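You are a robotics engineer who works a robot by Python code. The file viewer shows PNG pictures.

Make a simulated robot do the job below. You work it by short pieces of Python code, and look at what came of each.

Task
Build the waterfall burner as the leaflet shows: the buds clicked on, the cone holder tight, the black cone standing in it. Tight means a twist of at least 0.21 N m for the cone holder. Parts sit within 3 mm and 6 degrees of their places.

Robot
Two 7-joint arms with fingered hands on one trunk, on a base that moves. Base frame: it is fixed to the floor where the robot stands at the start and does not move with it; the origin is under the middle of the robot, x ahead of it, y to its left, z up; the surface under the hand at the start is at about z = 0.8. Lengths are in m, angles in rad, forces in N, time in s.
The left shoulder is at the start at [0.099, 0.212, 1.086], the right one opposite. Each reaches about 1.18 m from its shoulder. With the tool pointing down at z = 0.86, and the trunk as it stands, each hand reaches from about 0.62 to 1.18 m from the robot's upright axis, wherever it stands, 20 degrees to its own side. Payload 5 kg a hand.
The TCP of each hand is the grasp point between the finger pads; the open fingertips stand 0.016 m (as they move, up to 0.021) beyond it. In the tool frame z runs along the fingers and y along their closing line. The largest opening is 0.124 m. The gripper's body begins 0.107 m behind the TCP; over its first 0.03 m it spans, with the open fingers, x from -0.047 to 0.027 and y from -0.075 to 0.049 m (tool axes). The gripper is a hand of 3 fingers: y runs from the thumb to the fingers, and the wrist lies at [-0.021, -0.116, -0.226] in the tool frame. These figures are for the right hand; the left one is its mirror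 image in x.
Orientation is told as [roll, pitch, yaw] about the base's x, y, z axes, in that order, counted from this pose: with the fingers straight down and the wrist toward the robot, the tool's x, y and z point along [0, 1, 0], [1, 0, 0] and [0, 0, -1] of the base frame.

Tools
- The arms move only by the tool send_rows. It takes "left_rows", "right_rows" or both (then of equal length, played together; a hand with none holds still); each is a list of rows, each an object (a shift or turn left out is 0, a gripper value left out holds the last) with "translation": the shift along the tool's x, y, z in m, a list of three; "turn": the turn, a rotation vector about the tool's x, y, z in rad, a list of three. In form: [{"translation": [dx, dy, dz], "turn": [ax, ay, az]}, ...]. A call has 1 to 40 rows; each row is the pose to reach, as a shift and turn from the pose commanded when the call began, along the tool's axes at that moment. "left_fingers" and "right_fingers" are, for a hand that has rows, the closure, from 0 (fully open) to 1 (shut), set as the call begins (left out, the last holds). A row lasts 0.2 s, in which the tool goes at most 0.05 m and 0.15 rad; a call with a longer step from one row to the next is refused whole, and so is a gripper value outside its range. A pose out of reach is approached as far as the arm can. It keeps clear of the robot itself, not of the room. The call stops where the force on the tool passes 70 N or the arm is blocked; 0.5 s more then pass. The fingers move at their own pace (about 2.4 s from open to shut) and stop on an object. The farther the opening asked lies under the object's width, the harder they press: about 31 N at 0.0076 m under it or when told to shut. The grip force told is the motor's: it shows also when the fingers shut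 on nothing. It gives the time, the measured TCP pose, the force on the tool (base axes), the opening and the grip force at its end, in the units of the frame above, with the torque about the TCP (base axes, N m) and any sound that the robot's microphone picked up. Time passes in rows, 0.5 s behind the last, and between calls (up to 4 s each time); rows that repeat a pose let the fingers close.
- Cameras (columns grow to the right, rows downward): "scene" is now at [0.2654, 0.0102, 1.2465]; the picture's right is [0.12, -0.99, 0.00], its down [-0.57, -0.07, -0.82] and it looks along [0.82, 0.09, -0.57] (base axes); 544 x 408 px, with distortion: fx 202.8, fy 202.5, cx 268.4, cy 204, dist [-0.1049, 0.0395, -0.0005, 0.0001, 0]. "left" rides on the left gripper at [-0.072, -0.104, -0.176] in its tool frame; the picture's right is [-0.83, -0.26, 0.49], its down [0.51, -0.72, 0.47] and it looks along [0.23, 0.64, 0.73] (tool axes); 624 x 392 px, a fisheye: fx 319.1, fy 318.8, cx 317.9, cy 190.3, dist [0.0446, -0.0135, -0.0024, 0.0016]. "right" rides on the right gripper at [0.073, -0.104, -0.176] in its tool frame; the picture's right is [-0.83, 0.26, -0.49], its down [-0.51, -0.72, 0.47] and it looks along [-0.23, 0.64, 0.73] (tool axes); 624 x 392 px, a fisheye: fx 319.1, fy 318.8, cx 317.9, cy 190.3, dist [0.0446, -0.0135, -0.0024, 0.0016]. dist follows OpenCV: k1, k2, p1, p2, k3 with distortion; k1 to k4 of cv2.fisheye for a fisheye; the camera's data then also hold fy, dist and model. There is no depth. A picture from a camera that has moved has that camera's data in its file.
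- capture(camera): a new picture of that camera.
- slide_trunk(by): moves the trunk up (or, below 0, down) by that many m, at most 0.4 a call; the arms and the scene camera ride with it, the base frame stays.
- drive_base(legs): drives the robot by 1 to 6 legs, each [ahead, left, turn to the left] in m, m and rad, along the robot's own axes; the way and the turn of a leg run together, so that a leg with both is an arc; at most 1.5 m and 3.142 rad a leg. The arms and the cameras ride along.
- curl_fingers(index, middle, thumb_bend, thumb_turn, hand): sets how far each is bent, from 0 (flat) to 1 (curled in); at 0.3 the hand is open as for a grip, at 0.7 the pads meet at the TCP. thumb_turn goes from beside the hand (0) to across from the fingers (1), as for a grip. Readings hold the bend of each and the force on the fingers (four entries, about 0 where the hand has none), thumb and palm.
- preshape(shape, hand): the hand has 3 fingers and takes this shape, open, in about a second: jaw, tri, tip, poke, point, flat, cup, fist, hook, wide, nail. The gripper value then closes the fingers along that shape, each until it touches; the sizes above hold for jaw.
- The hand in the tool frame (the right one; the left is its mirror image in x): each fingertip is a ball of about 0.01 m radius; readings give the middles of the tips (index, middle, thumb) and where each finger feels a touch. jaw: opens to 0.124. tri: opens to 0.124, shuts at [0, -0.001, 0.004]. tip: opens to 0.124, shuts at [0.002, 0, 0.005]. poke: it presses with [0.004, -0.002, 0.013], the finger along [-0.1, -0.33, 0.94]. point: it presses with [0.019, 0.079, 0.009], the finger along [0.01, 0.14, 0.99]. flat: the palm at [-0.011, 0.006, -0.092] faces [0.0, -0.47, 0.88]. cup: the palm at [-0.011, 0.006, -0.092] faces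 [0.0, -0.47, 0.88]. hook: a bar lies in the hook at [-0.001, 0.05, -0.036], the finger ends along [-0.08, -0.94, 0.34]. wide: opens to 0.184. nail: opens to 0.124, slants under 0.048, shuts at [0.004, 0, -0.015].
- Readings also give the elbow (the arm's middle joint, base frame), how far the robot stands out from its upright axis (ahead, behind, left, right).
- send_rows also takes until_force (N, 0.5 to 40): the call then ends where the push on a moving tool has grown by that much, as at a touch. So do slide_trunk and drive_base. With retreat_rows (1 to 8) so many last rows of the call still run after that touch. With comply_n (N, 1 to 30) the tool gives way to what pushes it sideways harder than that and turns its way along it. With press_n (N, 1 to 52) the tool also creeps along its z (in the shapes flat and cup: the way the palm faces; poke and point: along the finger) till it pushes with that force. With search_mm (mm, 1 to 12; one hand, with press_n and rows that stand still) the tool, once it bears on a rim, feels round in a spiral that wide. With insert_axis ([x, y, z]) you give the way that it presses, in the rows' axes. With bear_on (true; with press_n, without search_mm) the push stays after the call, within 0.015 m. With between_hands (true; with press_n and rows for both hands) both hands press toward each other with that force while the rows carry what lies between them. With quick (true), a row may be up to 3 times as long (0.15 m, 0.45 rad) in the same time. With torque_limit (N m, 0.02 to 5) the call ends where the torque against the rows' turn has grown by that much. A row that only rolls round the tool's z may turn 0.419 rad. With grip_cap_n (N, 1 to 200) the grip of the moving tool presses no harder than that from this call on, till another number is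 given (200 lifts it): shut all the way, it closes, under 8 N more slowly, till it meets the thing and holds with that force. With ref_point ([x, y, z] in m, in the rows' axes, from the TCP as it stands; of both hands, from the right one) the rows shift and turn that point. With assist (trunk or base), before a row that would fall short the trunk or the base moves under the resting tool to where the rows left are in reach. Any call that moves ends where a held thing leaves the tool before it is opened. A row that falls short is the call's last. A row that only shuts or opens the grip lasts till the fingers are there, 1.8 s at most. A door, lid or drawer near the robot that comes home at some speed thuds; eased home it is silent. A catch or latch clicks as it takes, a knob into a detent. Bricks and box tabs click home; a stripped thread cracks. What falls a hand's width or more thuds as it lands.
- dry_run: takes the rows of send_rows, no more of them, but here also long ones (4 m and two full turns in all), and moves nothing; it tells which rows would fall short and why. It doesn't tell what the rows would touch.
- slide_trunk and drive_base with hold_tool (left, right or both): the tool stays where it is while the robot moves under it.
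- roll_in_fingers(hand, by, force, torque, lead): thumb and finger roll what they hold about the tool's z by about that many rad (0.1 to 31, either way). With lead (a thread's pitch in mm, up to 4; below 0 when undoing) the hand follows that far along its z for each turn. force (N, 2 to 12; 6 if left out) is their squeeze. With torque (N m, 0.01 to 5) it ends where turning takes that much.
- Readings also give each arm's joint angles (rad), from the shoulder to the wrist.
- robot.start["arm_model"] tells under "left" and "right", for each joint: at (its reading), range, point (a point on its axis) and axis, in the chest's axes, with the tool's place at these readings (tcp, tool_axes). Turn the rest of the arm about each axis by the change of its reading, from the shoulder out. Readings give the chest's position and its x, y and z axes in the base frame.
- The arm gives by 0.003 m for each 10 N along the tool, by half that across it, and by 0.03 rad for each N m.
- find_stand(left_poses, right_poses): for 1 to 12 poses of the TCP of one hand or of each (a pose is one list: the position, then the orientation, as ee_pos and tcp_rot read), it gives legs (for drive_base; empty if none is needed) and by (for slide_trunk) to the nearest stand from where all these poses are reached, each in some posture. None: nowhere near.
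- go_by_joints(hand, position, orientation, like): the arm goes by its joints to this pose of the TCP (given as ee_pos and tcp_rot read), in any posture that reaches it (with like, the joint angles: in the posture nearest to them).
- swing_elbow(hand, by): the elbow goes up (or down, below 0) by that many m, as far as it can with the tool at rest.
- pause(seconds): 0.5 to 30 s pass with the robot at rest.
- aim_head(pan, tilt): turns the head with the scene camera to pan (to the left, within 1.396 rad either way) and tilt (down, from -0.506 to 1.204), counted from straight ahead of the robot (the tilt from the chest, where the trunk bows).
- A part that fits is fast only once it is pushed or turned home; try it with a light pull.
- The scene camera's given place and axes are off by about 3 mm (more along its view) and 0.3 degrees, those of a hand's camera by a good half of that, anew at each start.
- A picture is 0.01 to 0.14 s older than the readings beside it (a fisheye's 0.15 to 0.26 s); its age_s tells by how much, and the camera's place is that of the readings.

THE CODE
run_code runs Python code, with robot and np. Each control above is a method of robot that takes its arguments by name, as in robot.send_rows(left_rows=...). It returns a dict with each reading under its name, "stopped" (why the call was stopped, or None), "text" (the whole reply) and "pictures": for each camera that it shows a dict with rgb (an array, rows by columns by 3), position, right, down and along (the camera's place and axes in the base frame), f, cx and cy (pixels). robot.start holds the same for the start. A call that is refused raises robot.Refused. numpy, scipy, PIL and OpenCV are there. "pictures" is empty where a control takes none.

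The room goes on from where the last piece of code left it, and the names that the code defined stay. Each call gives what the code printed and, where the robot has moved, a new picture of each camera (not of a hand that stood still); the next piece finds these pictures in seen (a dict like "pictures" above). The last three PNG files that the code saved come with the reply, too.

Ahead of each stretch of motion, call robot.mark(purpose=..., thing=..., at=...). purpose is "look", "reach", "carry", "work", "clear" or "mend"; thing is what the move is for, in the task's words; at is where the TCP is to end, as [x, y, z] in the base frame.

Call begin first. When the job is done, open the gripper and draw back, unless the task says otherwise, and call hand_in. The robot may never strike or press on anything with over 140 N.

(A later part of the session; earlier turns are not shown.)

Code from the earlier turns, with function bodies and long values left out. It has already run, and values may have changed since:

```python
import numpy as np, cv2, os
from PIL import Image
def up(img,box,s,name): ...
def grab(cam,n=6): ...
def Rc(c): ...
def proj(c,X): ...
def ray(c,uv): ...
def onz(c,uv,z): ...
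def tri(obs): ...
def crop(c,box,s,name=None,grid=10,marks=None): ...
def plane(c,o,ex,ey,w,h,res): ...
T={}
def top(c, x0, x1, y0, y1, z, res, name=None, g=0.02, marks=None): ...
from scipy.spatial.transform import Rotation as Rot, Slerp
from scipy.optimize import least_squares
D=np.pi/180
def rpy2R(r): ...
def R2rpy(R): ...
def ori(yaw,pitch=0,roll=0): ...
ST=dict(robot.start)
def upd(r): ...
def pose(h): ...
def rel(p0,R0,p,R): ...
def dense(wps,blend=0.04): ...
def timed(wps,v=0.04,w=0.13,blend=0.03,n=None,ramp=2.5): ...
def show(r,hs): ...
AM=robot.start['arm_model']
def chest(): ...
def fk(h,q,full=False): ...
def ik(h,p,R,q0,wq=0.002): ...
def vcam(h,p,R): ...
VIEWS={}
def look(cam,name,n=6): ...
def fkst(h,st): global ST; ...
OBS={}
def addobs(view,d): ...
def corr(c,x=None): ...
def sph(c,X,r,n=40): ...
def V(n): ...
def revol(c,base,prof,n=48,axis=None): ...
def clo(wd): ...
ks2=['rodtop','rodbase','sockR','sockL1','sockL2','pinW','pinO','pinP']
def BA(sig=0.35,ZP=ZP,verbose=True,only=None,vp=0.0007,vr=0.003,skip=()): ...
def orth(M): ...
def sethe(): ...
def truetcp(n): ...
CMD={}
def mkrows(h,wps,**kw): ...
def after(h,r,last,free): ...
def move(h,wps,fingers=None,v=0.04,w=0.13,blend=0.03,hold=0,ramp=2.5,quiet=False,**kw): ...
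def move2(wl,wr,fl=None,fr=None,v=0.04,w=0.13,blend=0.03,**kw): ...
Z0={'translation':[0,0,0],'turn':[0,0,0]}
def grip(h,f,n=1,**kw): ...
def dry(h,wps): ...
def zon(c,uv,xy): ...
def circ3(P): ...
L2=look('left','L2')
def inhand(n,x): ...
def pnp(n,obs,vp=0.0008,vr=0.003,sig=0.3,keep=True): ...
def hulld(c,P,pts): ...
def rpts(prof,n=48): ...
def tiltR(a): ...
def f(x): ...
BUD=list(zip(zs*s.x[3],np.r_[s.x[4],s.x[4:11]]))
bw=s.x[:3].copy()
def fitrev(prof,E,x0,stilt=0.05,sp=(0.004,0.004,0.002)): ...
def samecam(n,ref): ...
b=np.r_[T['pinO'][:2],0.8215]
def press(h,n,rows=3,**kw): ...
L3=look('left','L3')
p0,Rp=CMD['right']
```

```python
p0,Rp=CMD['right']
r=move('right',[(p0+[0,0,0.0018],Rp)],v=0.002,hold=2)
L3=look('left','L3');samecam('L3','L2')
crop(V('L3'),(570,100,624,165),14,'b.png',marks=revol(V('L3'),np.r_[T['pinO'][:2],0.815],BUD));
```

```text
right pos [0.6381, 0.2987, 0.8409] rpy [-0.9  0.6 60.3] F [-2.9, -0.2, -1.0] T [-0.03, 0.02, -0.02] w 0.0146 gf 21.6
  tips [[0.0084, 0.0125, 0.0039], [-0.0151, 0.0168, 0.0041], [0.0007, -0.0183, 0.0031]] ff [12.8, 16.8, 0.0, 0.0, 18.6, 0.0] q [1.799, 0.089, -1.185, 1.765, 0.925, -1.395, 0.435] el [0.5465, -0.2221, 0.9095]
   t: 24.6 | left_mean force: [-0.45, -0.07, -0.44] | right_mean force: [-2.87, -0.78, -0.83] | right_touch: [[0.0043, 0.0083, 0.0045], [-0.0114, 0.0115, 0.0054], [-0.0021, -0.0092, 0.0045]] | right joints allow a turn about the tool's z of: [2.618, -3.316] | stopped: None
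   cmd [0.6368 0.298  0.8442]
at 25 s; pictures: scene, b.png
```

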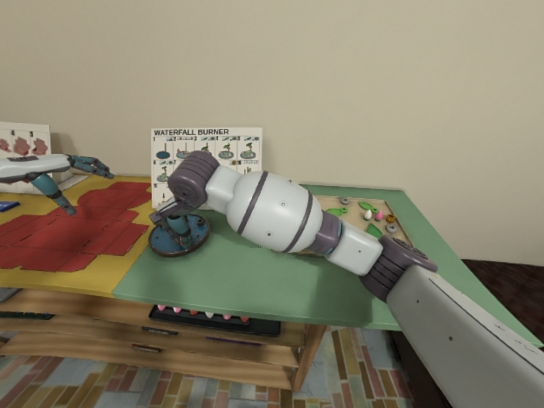

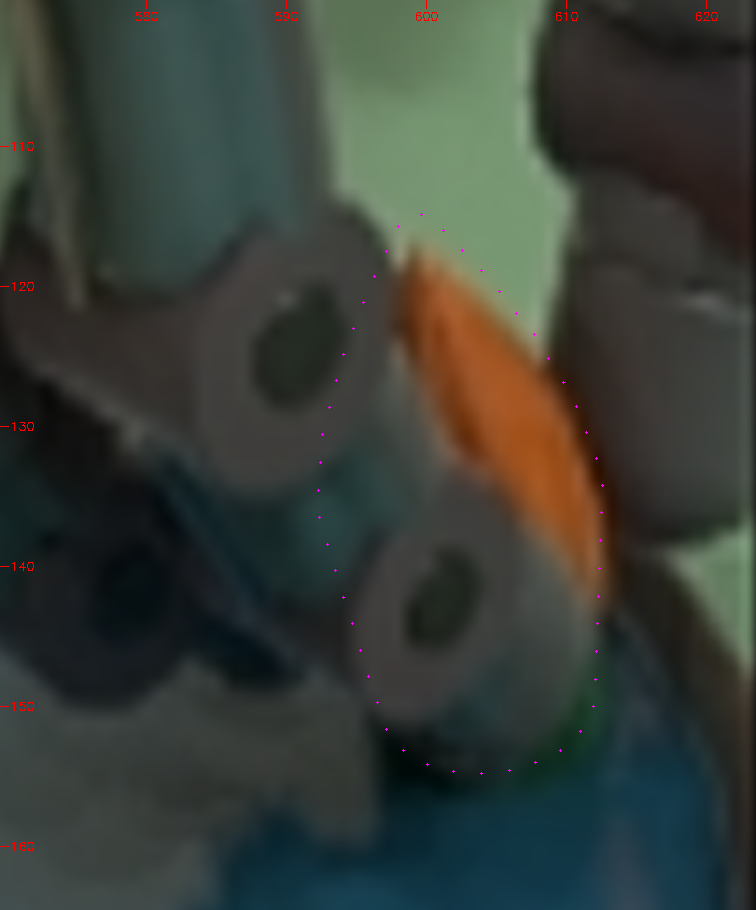

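```python
def est(h):
    pm,Rm=pose(h);pf,Rf=fk(h,ST[h+'_joint angles']);return (pm+pf)/2,orth(Rm+2*Rf)
pe,Re=est('right');CMD['right']=(CMD['right'][0],Re)
p0,Rp=CMD['right']
robot.mark(purpose='clear',thing='orange bud',at=[p0[0],p0[1],0.92])
r=grip('right',clo(0.042))
Rg=ori(10);GB=np.array([-0.0045,0.0,0])
ph=np.r_[bw[:2],0.865]-Rg@GB
robot.mark(purpose='reach',thing='white bud',at=ph.tolist())
wps=[(np.r_[p0[:2],0.92],Rp),(np.array([0.67,0.13,0.985]),ori(48)),(np.array([0.79,-0.13,0.985]),ori(22)),(np.r_[ph[:2],0.92],Rg),(ph,Rg)]
r=move('right',wps,blend=0.035)
R7=look('right','R7',4)
def hole(n,k,X=None,rr=0.0098,res=0.0002,dbg=False,frac=0.5):
    c=V(n);X=T[k] if X is None else X;hw=0.02
    for it in range(2):
        im=plane(c,[X[0]+hw,X[1]+hw,X[2]],[0,-1,0],[-1,0,0],2*hw+res/2,2*hw+res/2,res).astype(np.float32)
        N=im.shape[0];yy,xx=np.mgrid[:N,:N];rad=np.hypot(yy-hw/res,xx-hw/res)*res
        ring=np.median(im[(rad>rr-0.001)&(rad<rr+0.001)],0)
        d=np.linalg.norm(im-ring,axis=2);inn=rad<0.004
        th=max(14,frac*np.percentile(d[inn],30))
        m=((d>th)&(rad<rr+0.0005)).astype(np.uint8)
        nl,lab,stt,cen=cv2.connectedComponentsWithStats(m)
        if nl<2:return None
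        j=1+np.argmax(stt[1:,4]);cs,_=cv2.findContours((lab==j).astype(np.uint8),0,1);hl=cv2.convexHull(cs[0]);M=cv2.moments(hl)
        if M['m00']<10:return None
        u,v=M['m10']/M['m00'],M['m01']/M['m00']
        X=np.array([X[0]+hw-v*res,X[1]+hw-u*res,X[2]])
    area=M['m00']*res*res
    if dbg:
        o=im.astype(np.uint8).copy();cv2.polylines(o,[hl],True,(255,0,255),1);return proj(c,X),area,o
    return proj(c,X),area
rows=[]
for n in('R1','R7'):
    ims=[]
    for k in('l1','l2','l3','l5','l6','st2','st5'):
        o=hole(n,k,dbg=True,rr=0.0098 if k[0]=='l' else 0.0105)
        if o is None: ims.append(np.zeros((200,200,3),np.uint8));continue
        print(n,k,o[0].round(1),round(o[1]*1e6),OBS[k].get(n),proj(V(n),T[k]).round(1));ims.append(o[2][:200,:200])
    rows.append(np.hstack(ims))
Image.fromarray(np.vstack(rows)).save('a.png')
```

```text
right pos [0.6383, 0.2983, 0.8397] rpy [-0.9  0.6 60.3] F [0.1, -0.7, -0.1] T [-0.02, 0.02, 0.01] w 0.0433 gf 0.1
  tips [[0.0087, 0.0307, 0.0047], [-0.0148, 0.0309, 0.0055], [-0.0003, -0.0321, 0.0036]] ff [0.0, 0.1, 0.0, 0.1, 0.0, 0.1] q [1.799, 0.089, -1.185, 1.765, 0.923, -1.393, 0.435] el [0.5465, -0.2221, 0.9095]
   t: 26.1 | left_mean force: [-0.1, 0.16, 0.25] | right_mean force: [-0.84, -0.03, -0.09] | right joints allow a turn about the tool's z of: [2.618, -3.316] | stopped: None
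right pos [0.8508, -0.2666, 0.8602] rpy [ 0.1  0.2 10.1] F [0.8, 0.6, 0.4] T [-0.03, -0.01, 0.0] w 0.043 gf 0.0
  tips [[0.0087, 0.0307, 0.0047], [-0.0148, 0.0309, 0.0055], [-0.0003, -0.0321, 0.0036]] ff [0.1, 0.1, 0.1, 0.0, 0.0, 0.1] q [1.672, 0.843, -0.82, 1.737, 0.956, -1.377, 0.497] el [0.4031, -0.5515, 0.9334]
   t: 31.0 | right joints allow a turn about the tool's z of: [2.618, -3.142] | stopped: None
   cmd [ 0.8472 -0.2691  0.865 ]
R1 l1 [181.9 271.5] 115 [182.1 271.4] [181.9 271.1]
R1 l2 [242.4 122.6] 101 [242.2 122.5] [242.2 122.5]
R1 l3 [71.5 88. ] 94 [71.6 87.7] [71.6 87.8]
R1 l5 [164.7 196.3] 115 [164.6 196.4] [164.5 196.4]
R1 l6 [121.7  39.4] 104 [121.6  39.5] [121.7  39.6]
R1 st2 [194.8  46.9] 182 [194.8  46.7] [194.8  46.7]
R1 st5 [114.1 225.6] 167 [114.2 225.2] [114.3 225.2]
R7 l2 [248.7 190.3] 113 None [246.3 191.1]
R7 l3 [  1.1 170.2] 327 None [ -7.1 172.1]
R7 l5 [155.5 341.3] 99 None [153.3 342.2]
R7 l6 [63.1 75.7] 109 None [60.7 76.9]
R7 st2 [168.4  74.8] 186 None [165.9  75.2]
R7 st5 [ 91.6 392.4] 317 None [ 93.3 404.5]
at 31 s; pictures: scene, right, a.png
```

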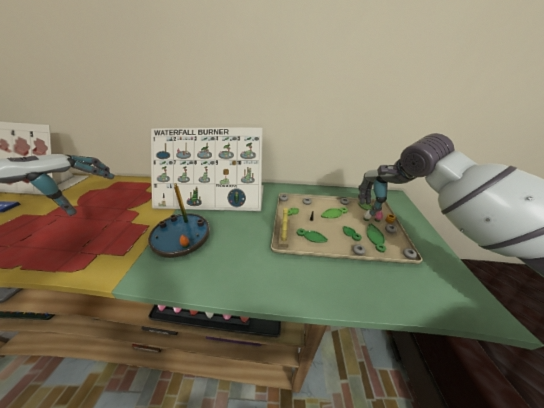

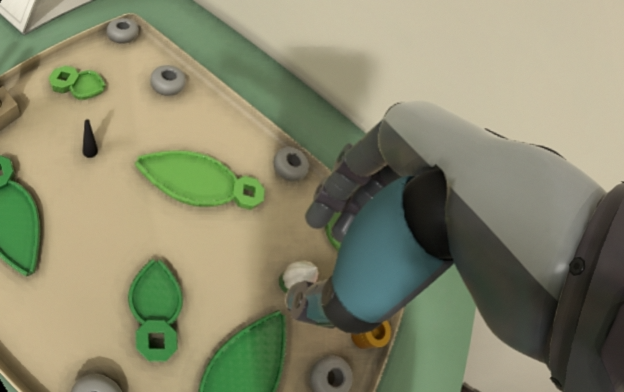

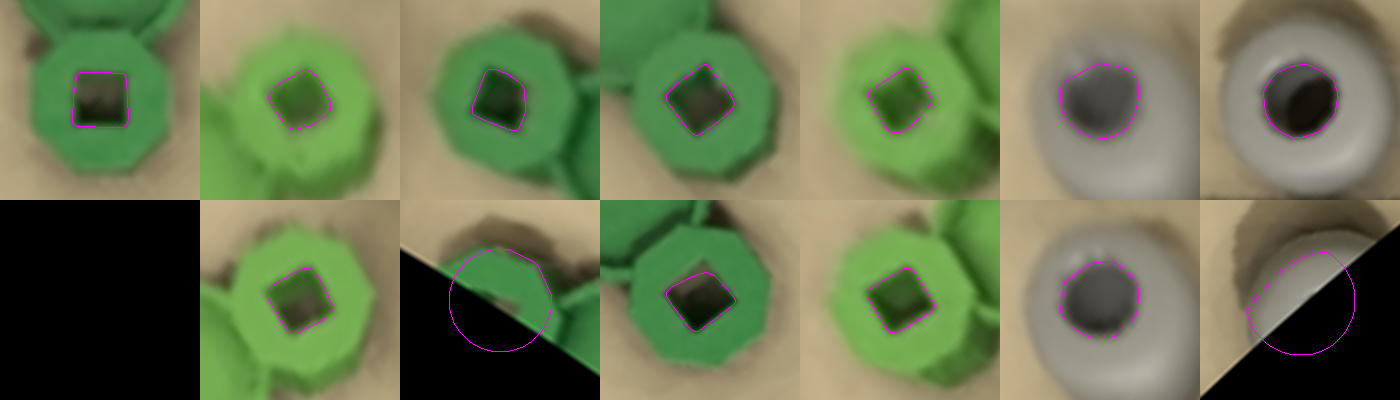

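```python
TRAY=['l%d'%i for i in range(1,7)]+['st%d'%i for i in range(1,7)]
def autoobs(n,keys=None):
    c=V(n);o={}
    for k in (keys or TRAY):
        u=proj(c,T[k])
        if not(14<u[0]<610 and 12<u[1]<378):continue
        h=hole(n,k,rr=0.0098 if k[0]=='l' else 0.0105)
        if h is None:continue
        a=h[1]*1e6
        if (92<a<130 if k[0]=='l' else 150<a<200) and np.linalg.norm(h[0]-u)<6: o[k]=h[0]
    if len(o)>=3:
        e={k:o[k]-proj(c,T[k]) for k in o};m=np.median(list(e.values()),0)
        o={k:v for k,v in o.items() if np.linalg.norm(e[k]-m)<1.6}
    return o
def locate(h,n,obs=None,setcmd=True):
    if n not in VIEWS: look(h,n,4)
    o=autoobs(n) if obs is None else obs
    print(list(o));pnp(n,o,sig=0.4)
    p,R=truetcp(n);pe,Re=est(h)
    print('true',p.round(4),(R2rpy(R)/D).round(2),'est',pe.round(4),(R2rpy(Re)/D).round(2),'cmd',CMD[h][0].round(4),(R2rpy(CMD[h][1])/D).round(2))
    if setcmd: CMD[h]=(p,orth(R+Re))
locate('right','R7')
pg=np.r_[bw[:2],0.8295]-Rg@GB
robot.mark(purpose='reach',thing='white bud',at=pg.tolist())
r=move('right',[(np.r_[pg[:2],0.85],Rg),(pg,Rg)],v=0.015,blend=0.005)
R8=look('right','R8',4);locate('right','R8',setcmd=False)
crop(V('R8'),(260,190,370,310),6,'a.png',marks=revol(V('R8'),bw,BUD));
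```

```text
['l2', 'l5', 'l6', 'st1', 'st2', 'st3']
R7 dx [-0.96  0.36 -0.18] [0.03 0.21 0.1 ] res [-0.1  0.1  0.  -0.1 -0.1  0.2  0.   0.  -0.1 -0.3  0.   0.1]
true [ 0.8502 -0.2674  0.8608] [ 0.24  0.31 10.26] est [ 0.8506 -0.267   0.8605] [ 0.13  0.17 10.22] cmd [ 0.8472 -0.2691  0.865 ] [ 0.  0. 10.]
right pos [0.846, -0.2703, 0.83] rpy [ 0.1 -0.3  9.7] F [-0.7, 0.0, -0.1] T [0.0, 0.0, -0.02] w 0.043 gf 0.0
  tips [[0.0087, 0.0307, 0.0047], [-0.0148, 0.0309, 0.0055], [-0.0003, -0.0321, 0.0036]] ff [0.1, 0.1, 0.0, 0.1, 0.1, 0.1] q [1.618, 0.859, -0.822, 1.754, 0.923, -1.332, 0.515] el [0.3894, -0.559, 0.9245]
   t: 32.3 | right joints allow a turn about the tool's z of: [2.618, -3.316] | stopped: None
   cmd [ 0.8472 -0.2691  0.8295]
['l2', 'l5', 'l6', 'st2', 'st3', 'st4']
R8 dx [-0.9  -0.73  0.5 ] [0.04 0.15 0.18] res [-0.2  0.  -0.  -0.3  0.1  0.1 -0.  -0.  -0.4  0.1  0.4  0.1]
true [ 0.8459 -0.2702  0.8314] [ 0.18 -0.21  9.79] est [ 0.8457 -0.2709  0.8297] [ 0.11 -0.24  9.69] cmd [ 0.8472 -0.2691  0.8295] [ 0.  0. 10.]
at 32 s; pictures: scene, right, a.png
```

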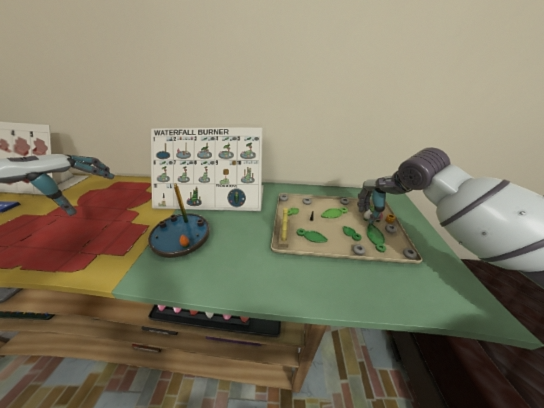

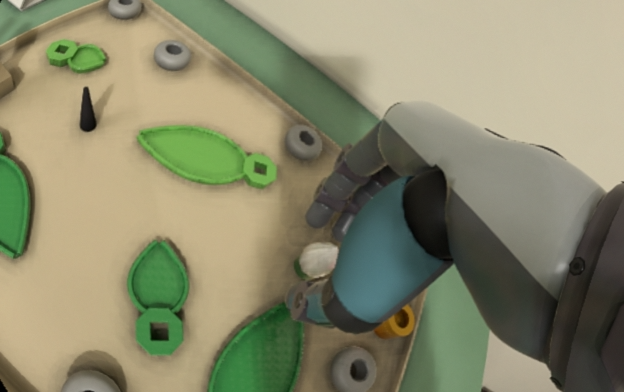

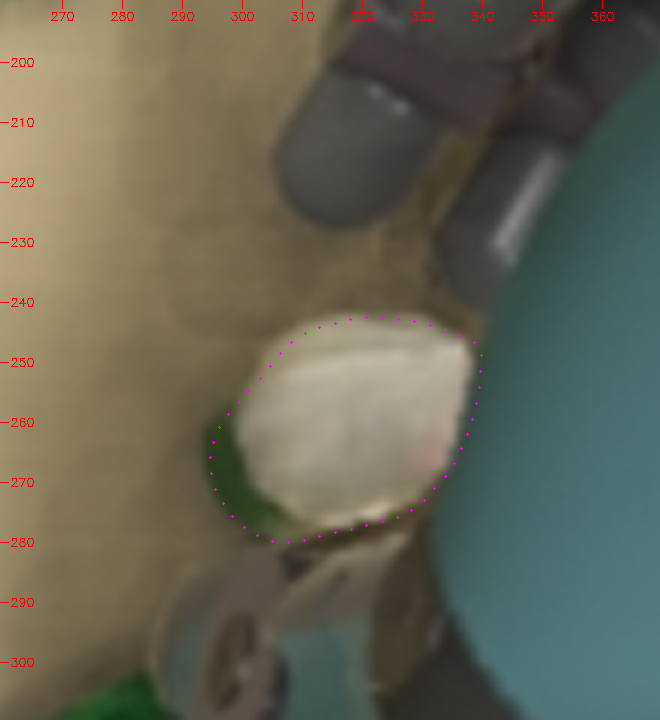

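```python
CANES=[np.array([0.701,0.013,0.932]),np.array([0.742,0.0135,0.901]),np.array([0.782,0.0137,0.869])]
def segd(a,b,p):
    t=np.clip((p-a)@(b-a)/((b-a)@(b-a)),0,1);return np.linalg.norm(a+t*(b-a)-p),t
def armclear(h,q):
    J=fk(h,q,True)[2];return [np.round(segd(J[3],J[5],c),3) for c in CANES][0],J[3].round(3)
def ikel(h,p,R,q0,ez):
    rg=np.array(AM[h]['range'])
    def f(q):
        a,B,J=fk(h,q,True);return np.r_[a-p,0.3*Rot.from_matrix(B@R.T).as_rotvec(),0.1*(J[3][2]-ez)]
    s=least_squares(f,np.clip(q0,rg[:,0]+.01,rg[:,1]-.01),bounds=(rg[:,0],rg[:,1]),max_nfev=60);return s.x,np.linalg.norm(s.fun[:6])
q0=np.array([1.799,0.089,-1.185,1.765,0.923,-1.393,0.435]);print(armclear('right',q0))
for nm,p,y in(('white',(0.682,0.277,0.84),90),('pink',(0.66,0.40,0.84),70),('rod',(0.745,0.343,0.85),90),('rod60',(0.745,0.343,0.85),60)):
    for ez in(0.90,0.98,1.05):
        q,e=ikel('right',np.array(p),ori(y),q0,ez);print(nm,ez,q.round(2),round(e,4),armclear('right',q))
```

```text
(array([0.143, 0.551]), array([ 0.545, -0.222,  0.91 ]))
white 0.9 [ 1.77  0.07 -1.05  1.54  1.28 -1.38 -0.31] 0.0 (array([0.092, 0.6  ]), array([ 0.541, -0.216,  0.9  ]))
white 0.98 [ 1.96  0.15 -1.3   1.54  1.48 -1.16 -0.26] 0.0 (array([0.113, 0.629]), array([ 0.565, -0.251,  0.98 ]))
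white 1.05 [ 2.12  0.18 -1.51  1.54  1.65 -0.98 -0.26] 0.0 (array([0.135, 0.668]), array([ 0.574, -0.262,  1.05 ]))
pink 0.9 [ 1.76 -0.15 -1.1   1.46  0.93 -1.36  0.14] 0.0 (array([0.135, 0.376]), array([ 0.529, -0.112,  0.9  ]))
pink 0.98 [ 1.96 -0.07 -1.33  1.46  1.14 -1.16  0.26] 0.0 (array([0.136, 0.376]), array([ 0.561, -0.144,  0.98 ]))
pink 1.05 [ 2.12 -0.05 -1.52  1.46  1.29 -0.99  0.33] 0.0 (array([0.16 , 0.406]), array([ 0.573, -0.154,  1.05 ]))
rod 0.9 [ 1.74 -0.18 -0.85  1.2   1.1  -1.48 -0.5 ] 0.0 (array([0.088, 0.433]), array([ 0.527, -0.102,  0.9  ]))
rod 0.98 [ 1.95 -0.05 -1.2   1.2   1.45 -1.23 -0.43] 0.0 (array([0.102, 0.446]), array([ 0.563, -0.155,  0.98 ]))
rod 1.05 [ 2.12 -0.01 -1.47  1.2   1.71 -1.04 -0.43] 0.0 (array([0.135, 0.482]), array([ 0.575, -0.172,  1.05 ]))
rod60 0.9 [ 1.76 -0.1  -1.    1.39  0.86 -1.39  0.15] 0.0 (array([0.102, 0.456]), array([ 0.535, -0.137,  0.9  ]))
rod60 0.98 [ 1.96 -0.   -1.27  1.39  1.09 -1.19  0.28] 0.0 (array([0.116, 0.47 ]), array([ 0.565, -0.177,  0.98 ]))
rod60 1.05 [ 2.12  0.03 -1.49  1.39  1.26 -1.02  0.36] 0.0 (array([0.144, 0.506]), array([ 0.577, -0.191,  1.05 ]))
at 32 s; pictures: none, as the robot has not moved
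```

```python
r=upd(robot.swing_elbow(hand='right',by=0.13));show(r,['right'])
r=grip('right',1.0,grip_cap_n=22)
pe,Re=est('right');print(pe,CMD['right'][0])
inh=np.array([-0.006,0.0005,0.028])
Rp=ori(88);ph=np.r_[T['pinW'][:2],0.885]-Rp@inh
robot.mark(purpose='carry',thing='white bud',at=ph.tolist())
p0=CMD['right'][0]
wps=[(np.r_[p0[:2],0.91],Rg),(np.array([0.78,-0.14,0.995]),ori(30)),(np.array([0.685,0.13,0.995]),ori(75)),(np.r_[ph[0],ph[1]-0.005,0.96],Rp),(ph,Rp)]
print(dry('right',wps))
```

```text
right pos [0.8462, -0.2701, 0.8295] rpy [ 0.  -0.3  9.6] F [-1.0, 0.1, 0.2] T [0.01, 0.01, 0.02] w 0.043 gf 0.1
  tips [[0.0087, 0.0307, 0.0047], [-0.0148, 0.0309, 0.0055], [-0.0003, -0.0321, 0.0036]] ff [0.0, 0.0, 0.0, 0.0, 0.0, 0.0] q [2.072, 0.984, -1.464, 1.754, 1.1, -1.059, 0.698] el [0.3902, -0.592, 1.0535]
   t: 34.2 | stopped: None
right pos [0.8459, -0.27, 0.8302] rpy [-0.2 -0.2  9.9] F [-0.4, 0.3, 0.4] T [0.02, -0.03, 0.0] w 0.0135 gf 15.1
  tips [[0.0089, 0.013, 0.0049], [-0.0148, 0.0167, 0.0058], [-0.0003, -0.019, 0.0039]] ff [6.5, 2.6, 0.1, 0.0, 9.7, 0.0] q [2.072, 0.984, -1.463, 1.754, 1.1, -1.059, 0.698] el [0.3902, -0.592, 1.0535]
   t: 35.9 | left_mean force: [0.15, 0.09, -0.18] | right_mean force: [0.24, 0.04, 0.42] | right_touch: [[0.0036, 0.0079, 0.0074], [-0.0106, 0.0111, 0.007], [-0.0023, -0.0106, 0.0066]] | right joints allow a turn about the tool's z of: [2.618, -3.316] | stopped: None
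[ 0.84561339 -0.26987674  0.83033647] [ 0.84717564 -0.26914301  0.8295    ]
every row is in reach
right fingertips at the last pose, as now bent (base frame): [[0.673, 0.29, 0.908], [0.697, 0.293, 0.908], [0.68, 0.257, 0.909]]
at 36 s; pictures: scene, right
```

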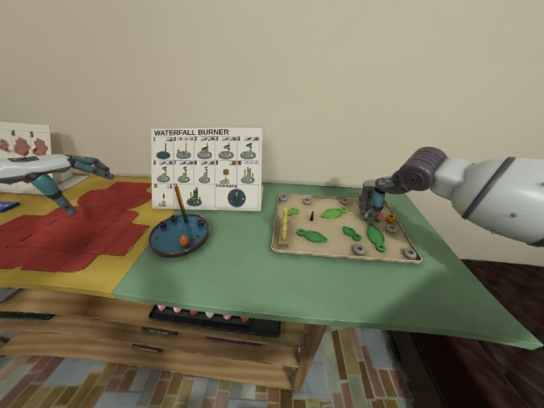

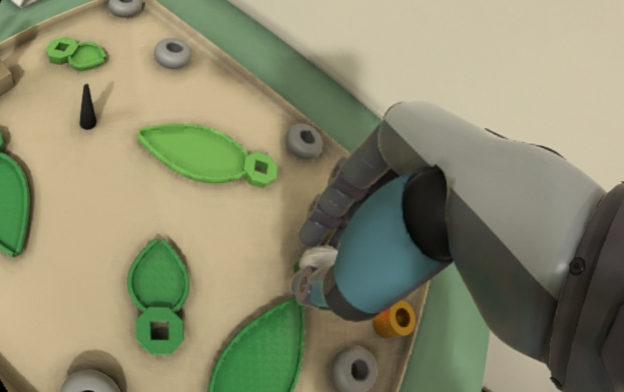

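```python
ph=np.r_[T['pinW'][:2],0.855]-Rp@inh
robot.mark(purpose='carry',thing='white bud',at=ph.tolist())
wps[-1]=(ph,Rp)
r=move('right',wps,blend=0.04)
print(armclear('right',ST['right_joint angles']))
R9=look('right','R9');L4=look('left','L4');samecam('L4','L2')
pe,Re=est('right');b=pe+Re@inh
crop(V('R9'),(200,140,350,320),6,'a.png',marks=np.vstack([revol(V('R9'),b,BUD)]+[proj(V('R9'),T[k]) for k in ks2]))
crop(V('L4'),(524,50,624,170),10,'b.png',marks=np.vstack([revol(V('L4'),b,BUD)]+[proj(V('L4'),T[k]) for k in ks2]));
```

```text
right pos [0.6816, 0.2746, 0.8824] rpy [ 0.   0.1 87.5] F [0.5, 0.2, -0.5] T [-0.01, 0.0, 0.0] w 0.0043 gf 9.8
  tips [[0.0079, 0.0013, 0.0034], [-0.0146, 0.0162, 0.0058], [-0.0003, -0.0153, 0.004]] ff [0.1, 7.5, 0.0, 0.1, 8.6, 0.0] q [2.119, 0.18, -1.417, 1.56, 1.595, -1.072, -0.18] el [0.5723, -0.2601, 1.0504]
   t: 40.6 | right_touch: [-, [-0.013, 0.0099, 0.0079], [-0.0034, -0.008, 0.0053]] | right joints allow a turn about the tool's z of: [3.316, -2.618] | stopped: None
   cmd [0.6803 0.277  0.883 ]
(array([0.165, 0.636]), array([ 0.575, -0.262,  1.053]))
at 41 s; pictures: scene, right, a.png, b.png
```

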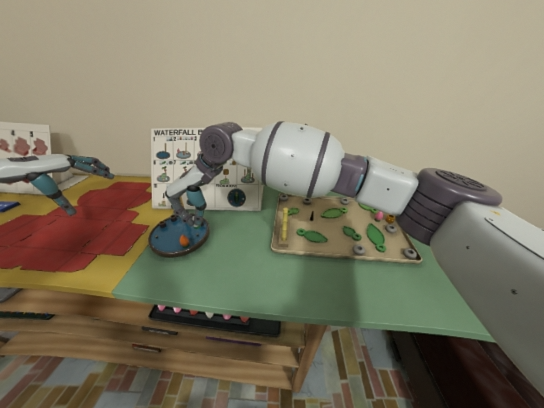

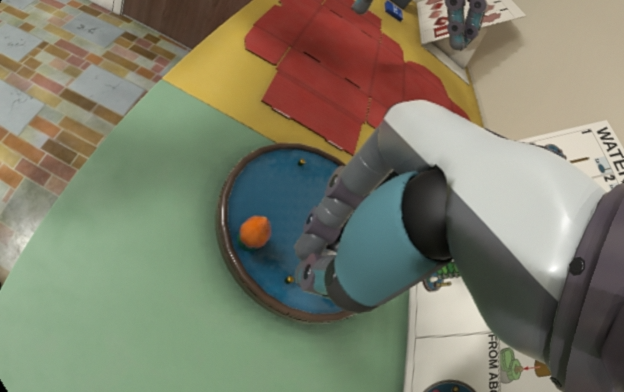

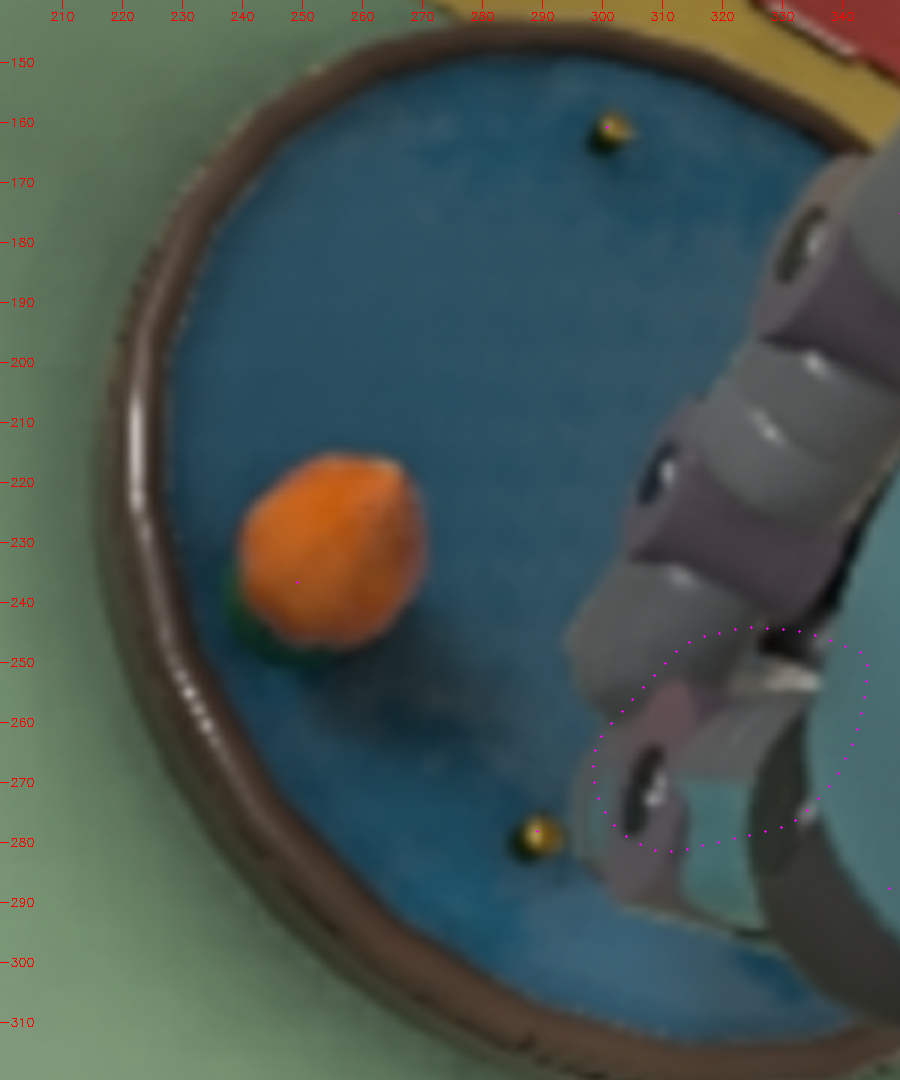

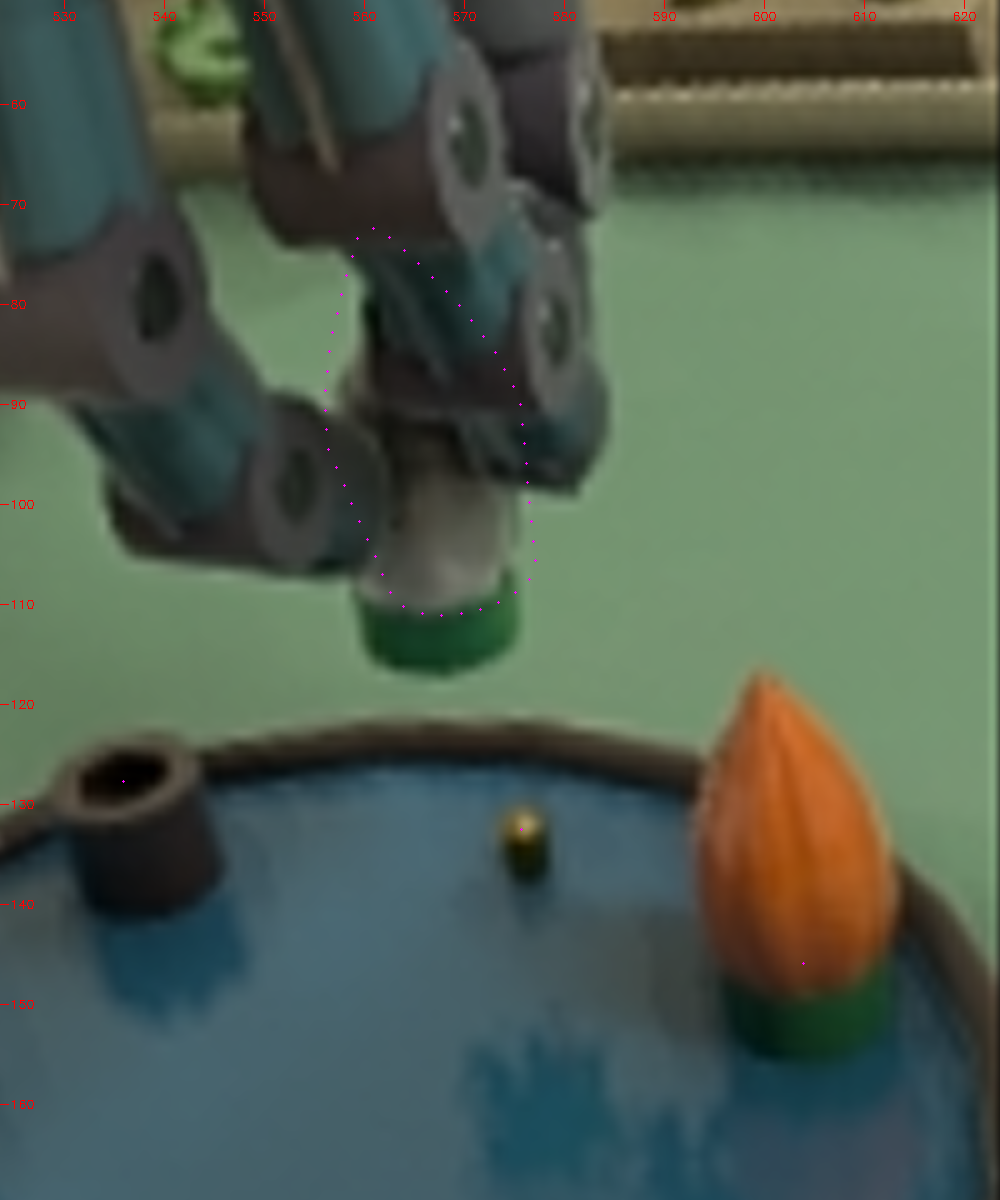

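```python
S1=look('scene','S1',16);S1['dx']=np.zeros(6)
pnp('R9',{'pinW':(289.8,278.7),'pinP':(301.8,161.2)})
pt,Rt=truetcp('R9');print(pt,R2rpy(Rt)/D)
b=pt+Rt@np.array([-0.0082,0.001,0.034]);print(b)
EL=[(559.2,110),(560.3,114),(563,116.3),(567.5,117.1),(572,115.8),(575,113),(575.5,109),(575,101),(557.5,89)]
x=fitrev(BUD,{'L4':EL},b,stilt=0.06,sp=(0.002,0.002,0.003))
ax=tiltR(x[3:])
crop(V('S1'),(170,200,210,255),16,'a.png',marks=revol(V('S1'),x[:3],BUD,axis=ax))
crop(V('L4'),(540,65,600,145),12,'b.png',marks=revol(V('L4'),x[:3],BUD,axis=ax))
crop(V('R9'),(280,225,360,295),12,'c.png',marks=revol(V('R9'),x[:3],BUD,axis=ax));
```

```text
R9 dx [-0.26 -0.22  0.14] [-0.05  0.1   0.05] res [ 0.1 -0.  -0.1  0. ]
[0.68041568 0.27466634 0.88387699] [ 1.46504938e-01 -4.47257589e-02  8.76133434e+01]
[0.68856442 0.27535415 0.84985693]
fit [0.6915 0.277  0.848 ] tilt [ 1.2 -5. ] sd mm [0.86 1.55 1.16] res [ 0.1  0.3 -0.   0.1 -0.2 -0.1  0.3 -0.3 -0.3]
at 41 s; pictures: a.png, b.png, c.png
```

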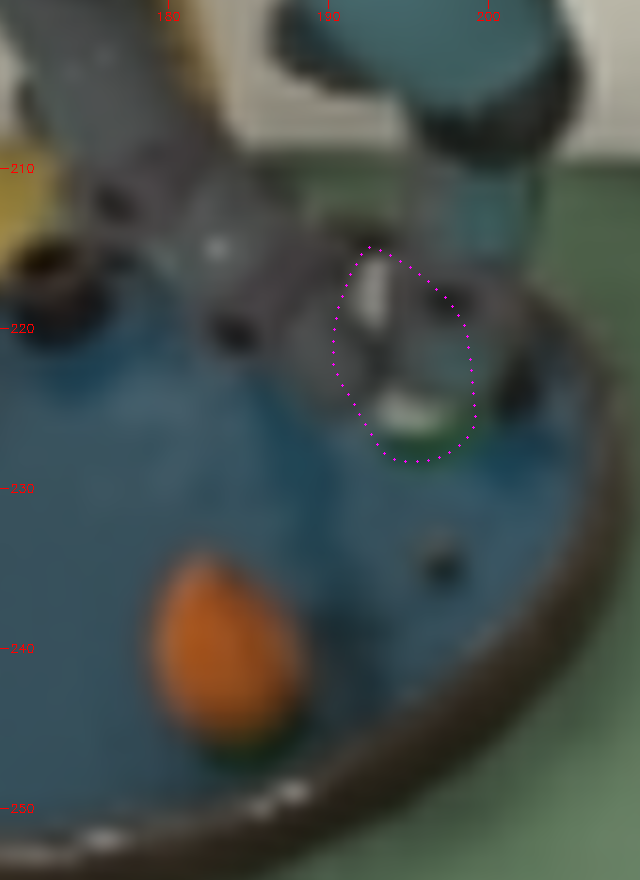

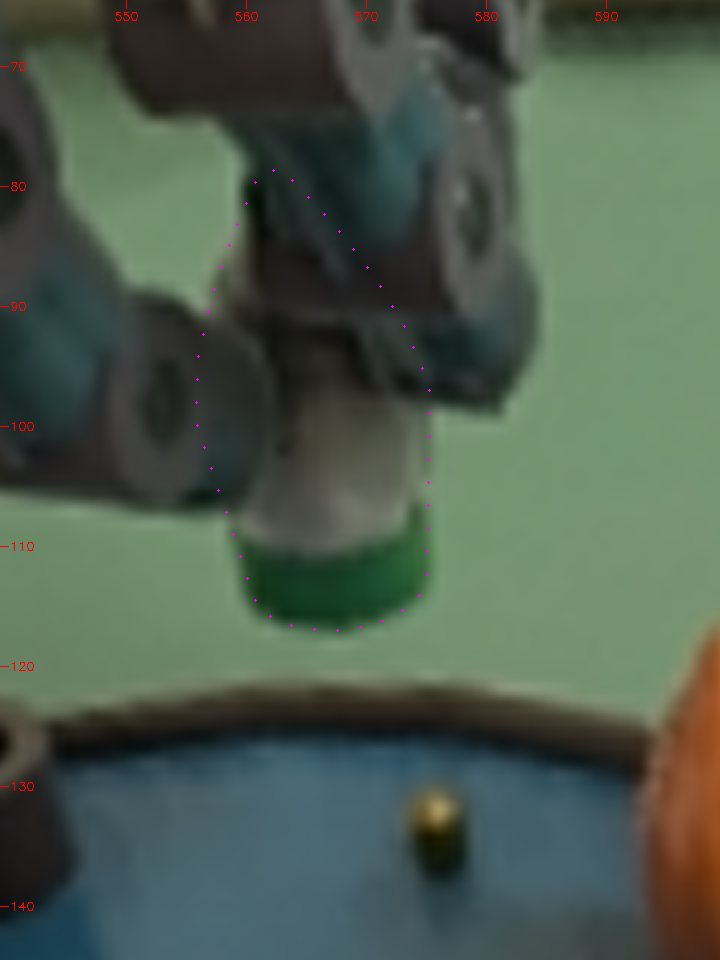

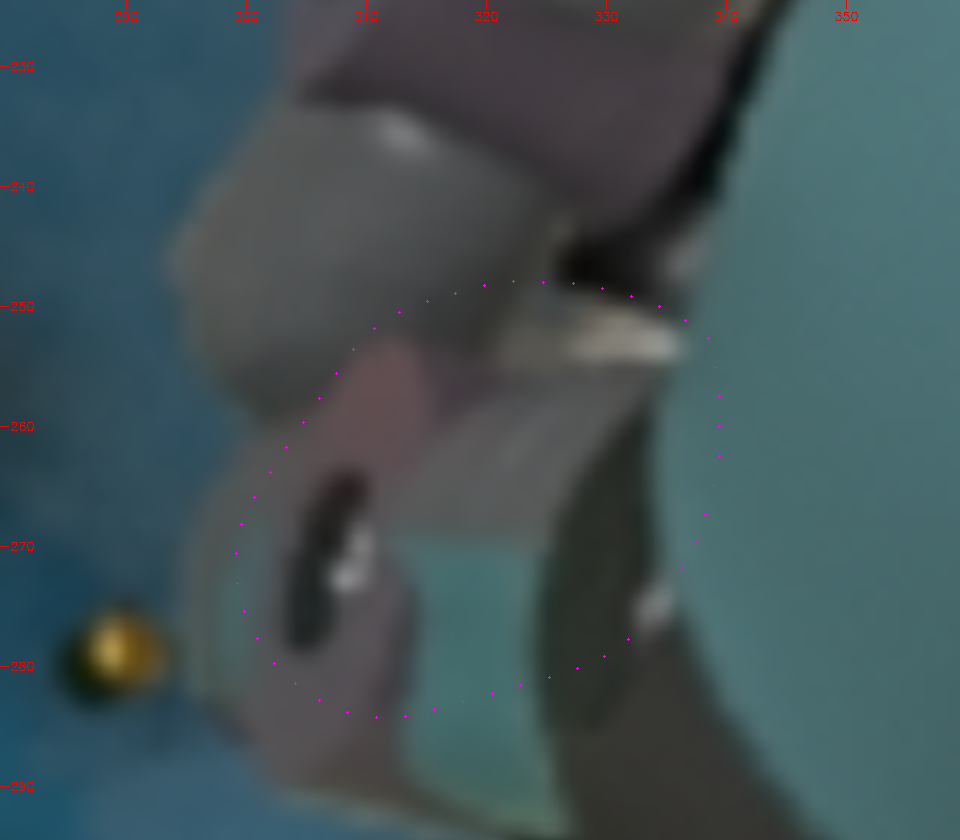

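```python
x=fitrev(BUD,{'L4':EL,'R9':[(327,248.3),(332,249.8),(336.3,252.3)]},b,stilt=0.08,sp=(0.003,0.002,0.003))
Rb=tiltR(x[3:]);bt=Rt.T@(x[:3]-pt);print('in tool',bt)
dR=tiltR(-0.85*x[3:])
tgt=np.r_[T['pinW'][:2],0.8275]
pn=tgt-dR@(x[:3]-pt);Rn=dR@Rt
pc,Rcm=CMD['right']
pn_c=pc+(pn-pt);Rn_c=dR@Rcm
robot.mark(purpose='carry',thing='white bud',at=pn.tolist())
r=move('right',[(pn_c+[0,0,0.008],Rn_c),(pn_c,Rn_c)],v=0.008,w=0.04,blend=0.004)
L5=look('left','L5');samecam('L5','L2');R10=look('right','R10')
crop(V('L5'),(545,85,605,150),12,'b.png',marks=revol(V('L5'),tgt,BUD))
crop(V('R10'),(200,130,360,300),6,'c.png',marks=np.vstack([revol(V('R10'),tgt,BUD),proj(V('R10'),T['pinP'])]));
```

```text
fit [0.6913 0.2778 0.8482] tilt [ 3.5 -5. ] sd mm [0.47 0.76 0.32] res [ 0.   0.1 -0.   0.1 -0.2 -0.   0.3 -0.4 -0.1  0.1 -0.  -0.1]
in tool [-0.01080376  0.00351649  0.03561681]
right pos [0.6785, 0.2779, 0.8625] rpy [ 3.8  3.2 87.8] F [-0.6, -0.2, -0.6] T [0.01, -0.01, -0.01] w 0.0041 gf 10.2
  tips [[0.0079, 0.0013, 0.0034], [-0.0159, 0.0159, 0.0055], [-0.0009, -0.0148, 0.0033]] ff [0.0, 6.7, 0.0, 0.0, 7.8, 0.0] q [2.103, 0.145, -1.428, 1.497, 1.637, -1.124, -0.195] el [0.5772, -0.2434, 1.0453]
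   t: 42.1 | right_touch: [-, [-0.0141, 0.0096, 0.0079], [-0.005, -0.0084, 0.0065]] | right joints allow a turn about the tool's z of: [3.142, -1.92] | stopped: None
   cmd [0.6781 0.2784 0.8631]
at 42 s; pictures: scene, right, b.png, c.png
```

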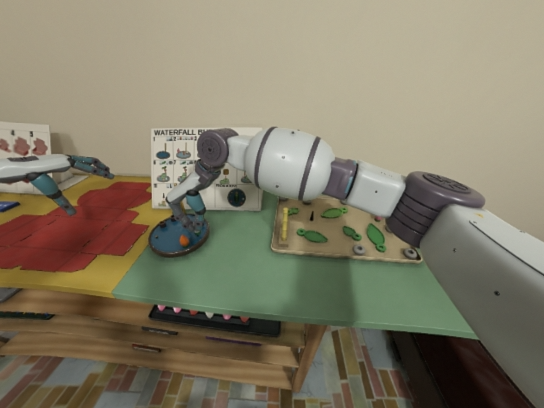

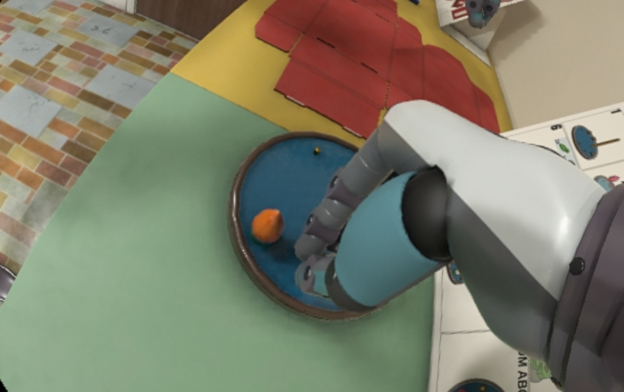

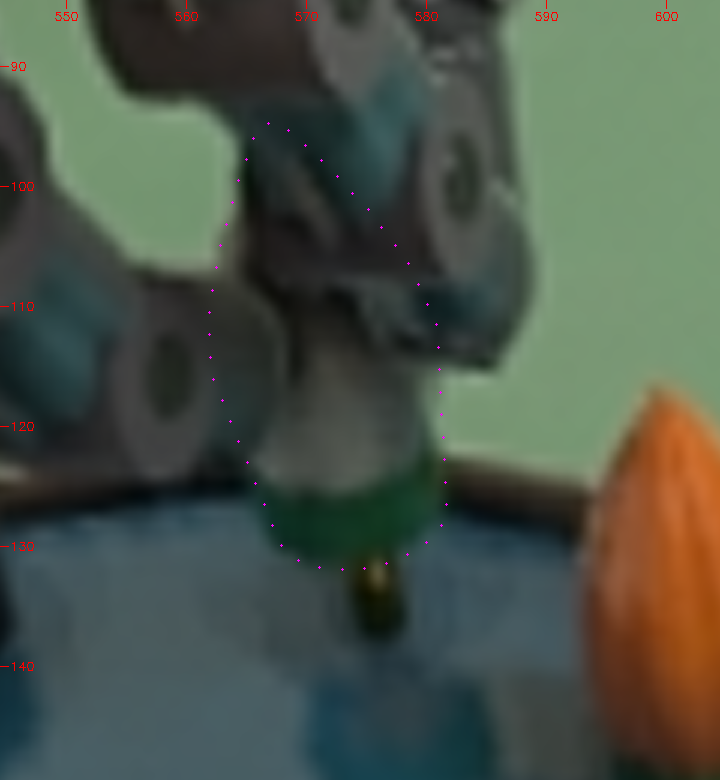

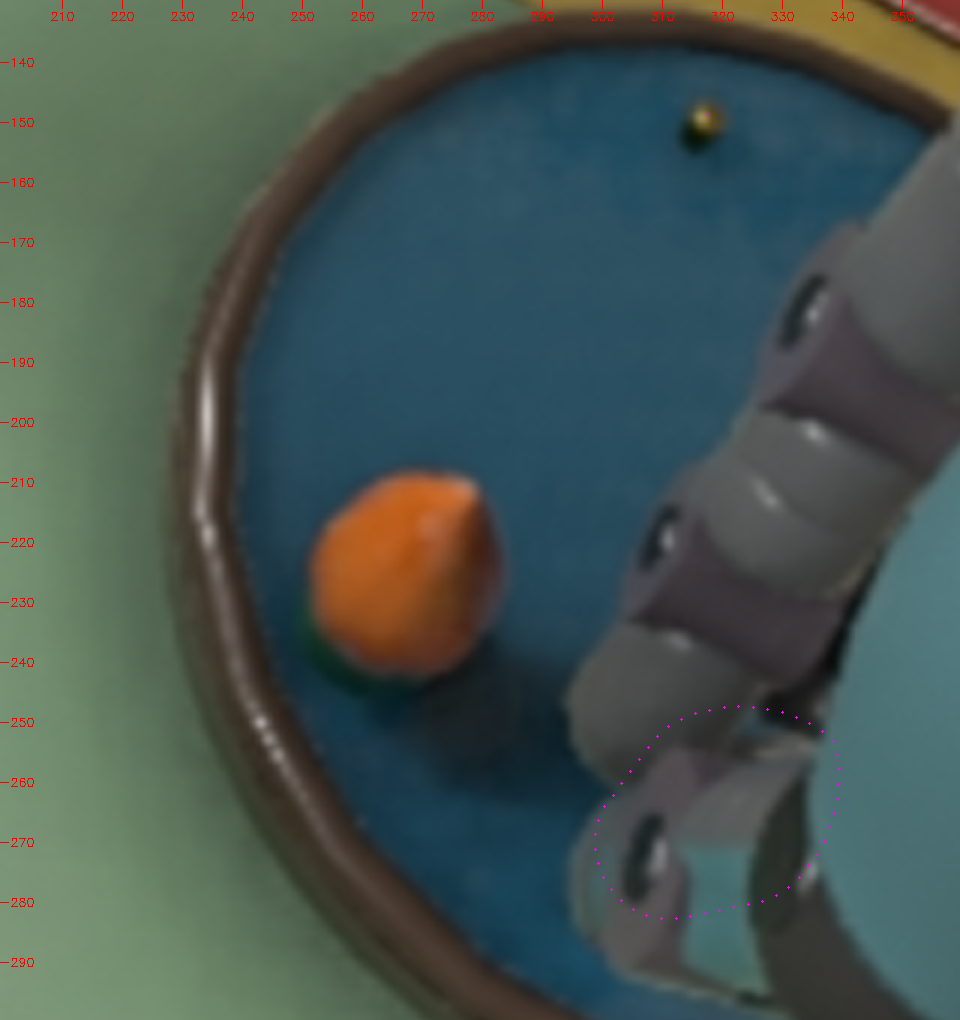

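```python
pnp('R10',{'pinP':(317.3,149.4)},keep=False)
x=fitrev(BUD,{'L5':[(565.3,125),(567,129),(570,130.9),(574,131.1),(578,130.4),(581,127.5),(581.3,123),(579.5,117),(563.3,107)],'R10':[(327,250.2),(332,251.8),(335,253.5)]},tgt,stilt=0.04,sp=(0.002,0.0015,0.0007))
d=np.r_[T['pinW'][:2]-x[:2],0];print(d)
d=np.clip(d,-0.0015,0.0015)
p0,Rp=CMD['right']
robot.mark(purpose='carry',thing='white bud',at=(p0+d+[0,0,-0.013]).tolist())
r=move('right',[(p0+d+[0,0,-0.003],Rp),(p0+d+[0,0,-0.015],Rp)],v=0.002,blend=0.001,ramp=1,until_force=2.5)
L6=look('left','L6');samecam('L6','L2')
crop(V('L6'),(545,85,605,150),12,'b.png',marks=revol(V('L6'),np.r_[T['pinW'][:2],0.8205],BUD));
```

```text
R10 dx [ 0.03 -0.29 -0.04] [-0.08 -0.01 -0.  ] res [ 0. -0.]
fit [0.6878 0.2766 0.8275] tilt [ 1.3 -2.4] sd mm [0.38 0.58 0.29] res [ 0.2 -0.1 -0.2 -0.3  0.2  0.2  0.4 -1.4 -0.8  0.1 -0.  -0. ]
[-0.00143652  0.00065518  0.        ]
right pos [0.6773, 0.278, 0.8598] rpy [ 3.8  3.2 87.8] F [0.1, 0.1, 2.1] T [0.0, -0.04, -0.01] w 0.0032 gf 12.2
  tips [[0.0079, 0.0005, 0.0024], [-0.0156, 0.0161, 0.0045], [0.0001, -0.0144, 0.0046]] ff [0.0, 8.0, 0.1, 0.0, 11.2, 0.0] q [2.096, 0.143, -1.428, 1.499, 1.63, -1.122, -0.194] el [0.5756, -0.2445, 1.0409]
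   t: 43.6 | right_touch: [-, [-0.0131, 0.0091, 0.008], [-0.0039, -0.0079, 0.0057]] | right joints allow a turn about the tool's z of: [3.142, -1.92] | stopped in row 5 (right hand): the force on the tool changed by as much as was asked; the commanded pose now lies on the row's line, as far along as the tool got | stopped: stopped in row 5 (right hand): the force on the tool changed by as much as was asked; the commanded pose now lies on the row's line, as far along as the tool got
   cmd [0.6775 0.2786 0.8598]
at 44 s; pictures: scene, right, b.png
```

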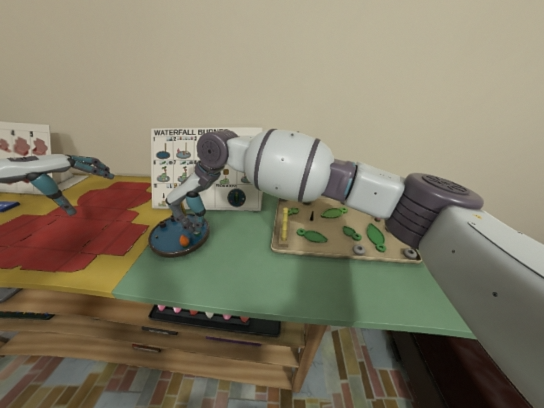

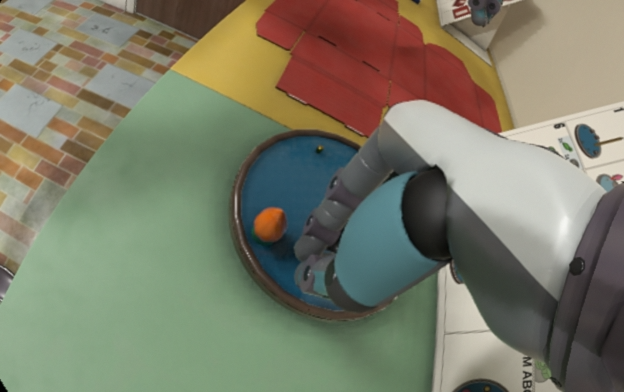

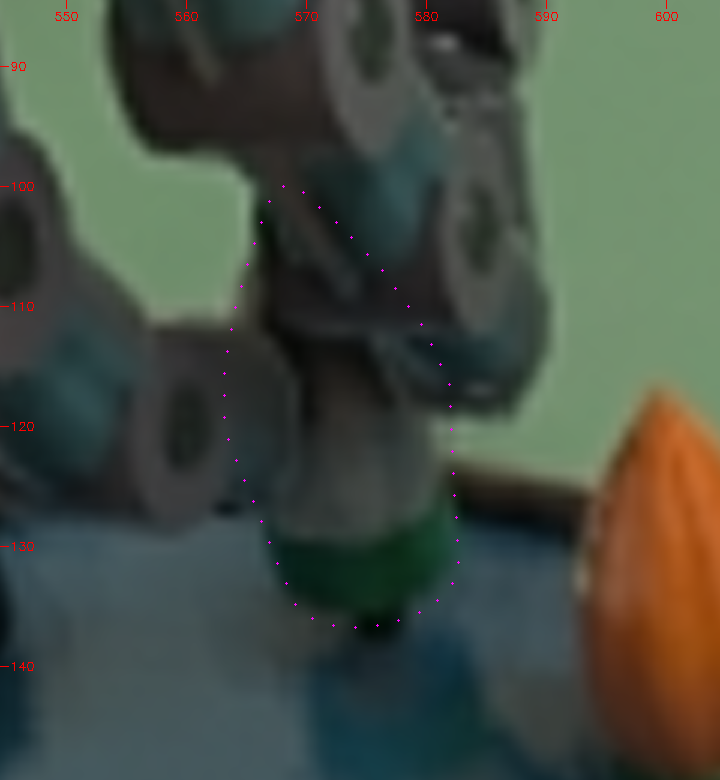

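```python
ax=(CMD['right'][1].T@np.array([0,0,-1.])).tolist()
robot.mark(purpose='work',thing='white bud',at=(CMD['right'][0]+[0,0,-0.009]).tolist())
r=press('right',14,search_mm=1.5,insert_axis=ax)
L6=look('left','L6');samecam('L6','L2')
crop(V('L6'),(545,85,620,160),12,'b.png',marks=np.vstack([revol(V('L6'),np.r_[T[k][:2],0.814],BUD) for k in('pinW','pinO')]));
```

```text
right pos [0.676, 0.281, 0.8543] rpy [ 1.7  1.4 87.6] F [-4.7, -0.7, 2.0] T [0.07, 0.0, -0.03] w 0.0022 gf 22.3
  tips [[0.0067, -0.0016, 0.001], [-0.0156, 0.0124, 0.0039], [0.0, -0.0133, 0.0035]] ff [0.0, 10.1, 0.1, 0.1, 21.7, 0.0] q [2.077, 0.157, -1.421, 1.534, 1.581, -1.087, -0.19] el [0.5732, -0.2508, 1.0297]
   t: 48.3 | left_mean force: [-0.01, -0.07, -0.14] | right_mean force: [-0.62, 0.0, 4.79] | right_touch: [-, [-0.0131, 0.0069, 0.0103], [-0.0024, -0.0071, 0.0046]] | right joints allow a turn about the tool's z of: [3.316, -2.269] | the right tool went since the first touch: [-0.0012, 0.0023, -0.004] | heard: snap | stopped in row 3 (right hand): it sank and bears again, or is held from two sides; the commanded pose is now the measured one | stopped: stopped in row 3 (right hand): it sank and bears again, or is held from two sides; the commanded pose is now the measured one
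at 48 s; pictures: scene, right, b.png
```

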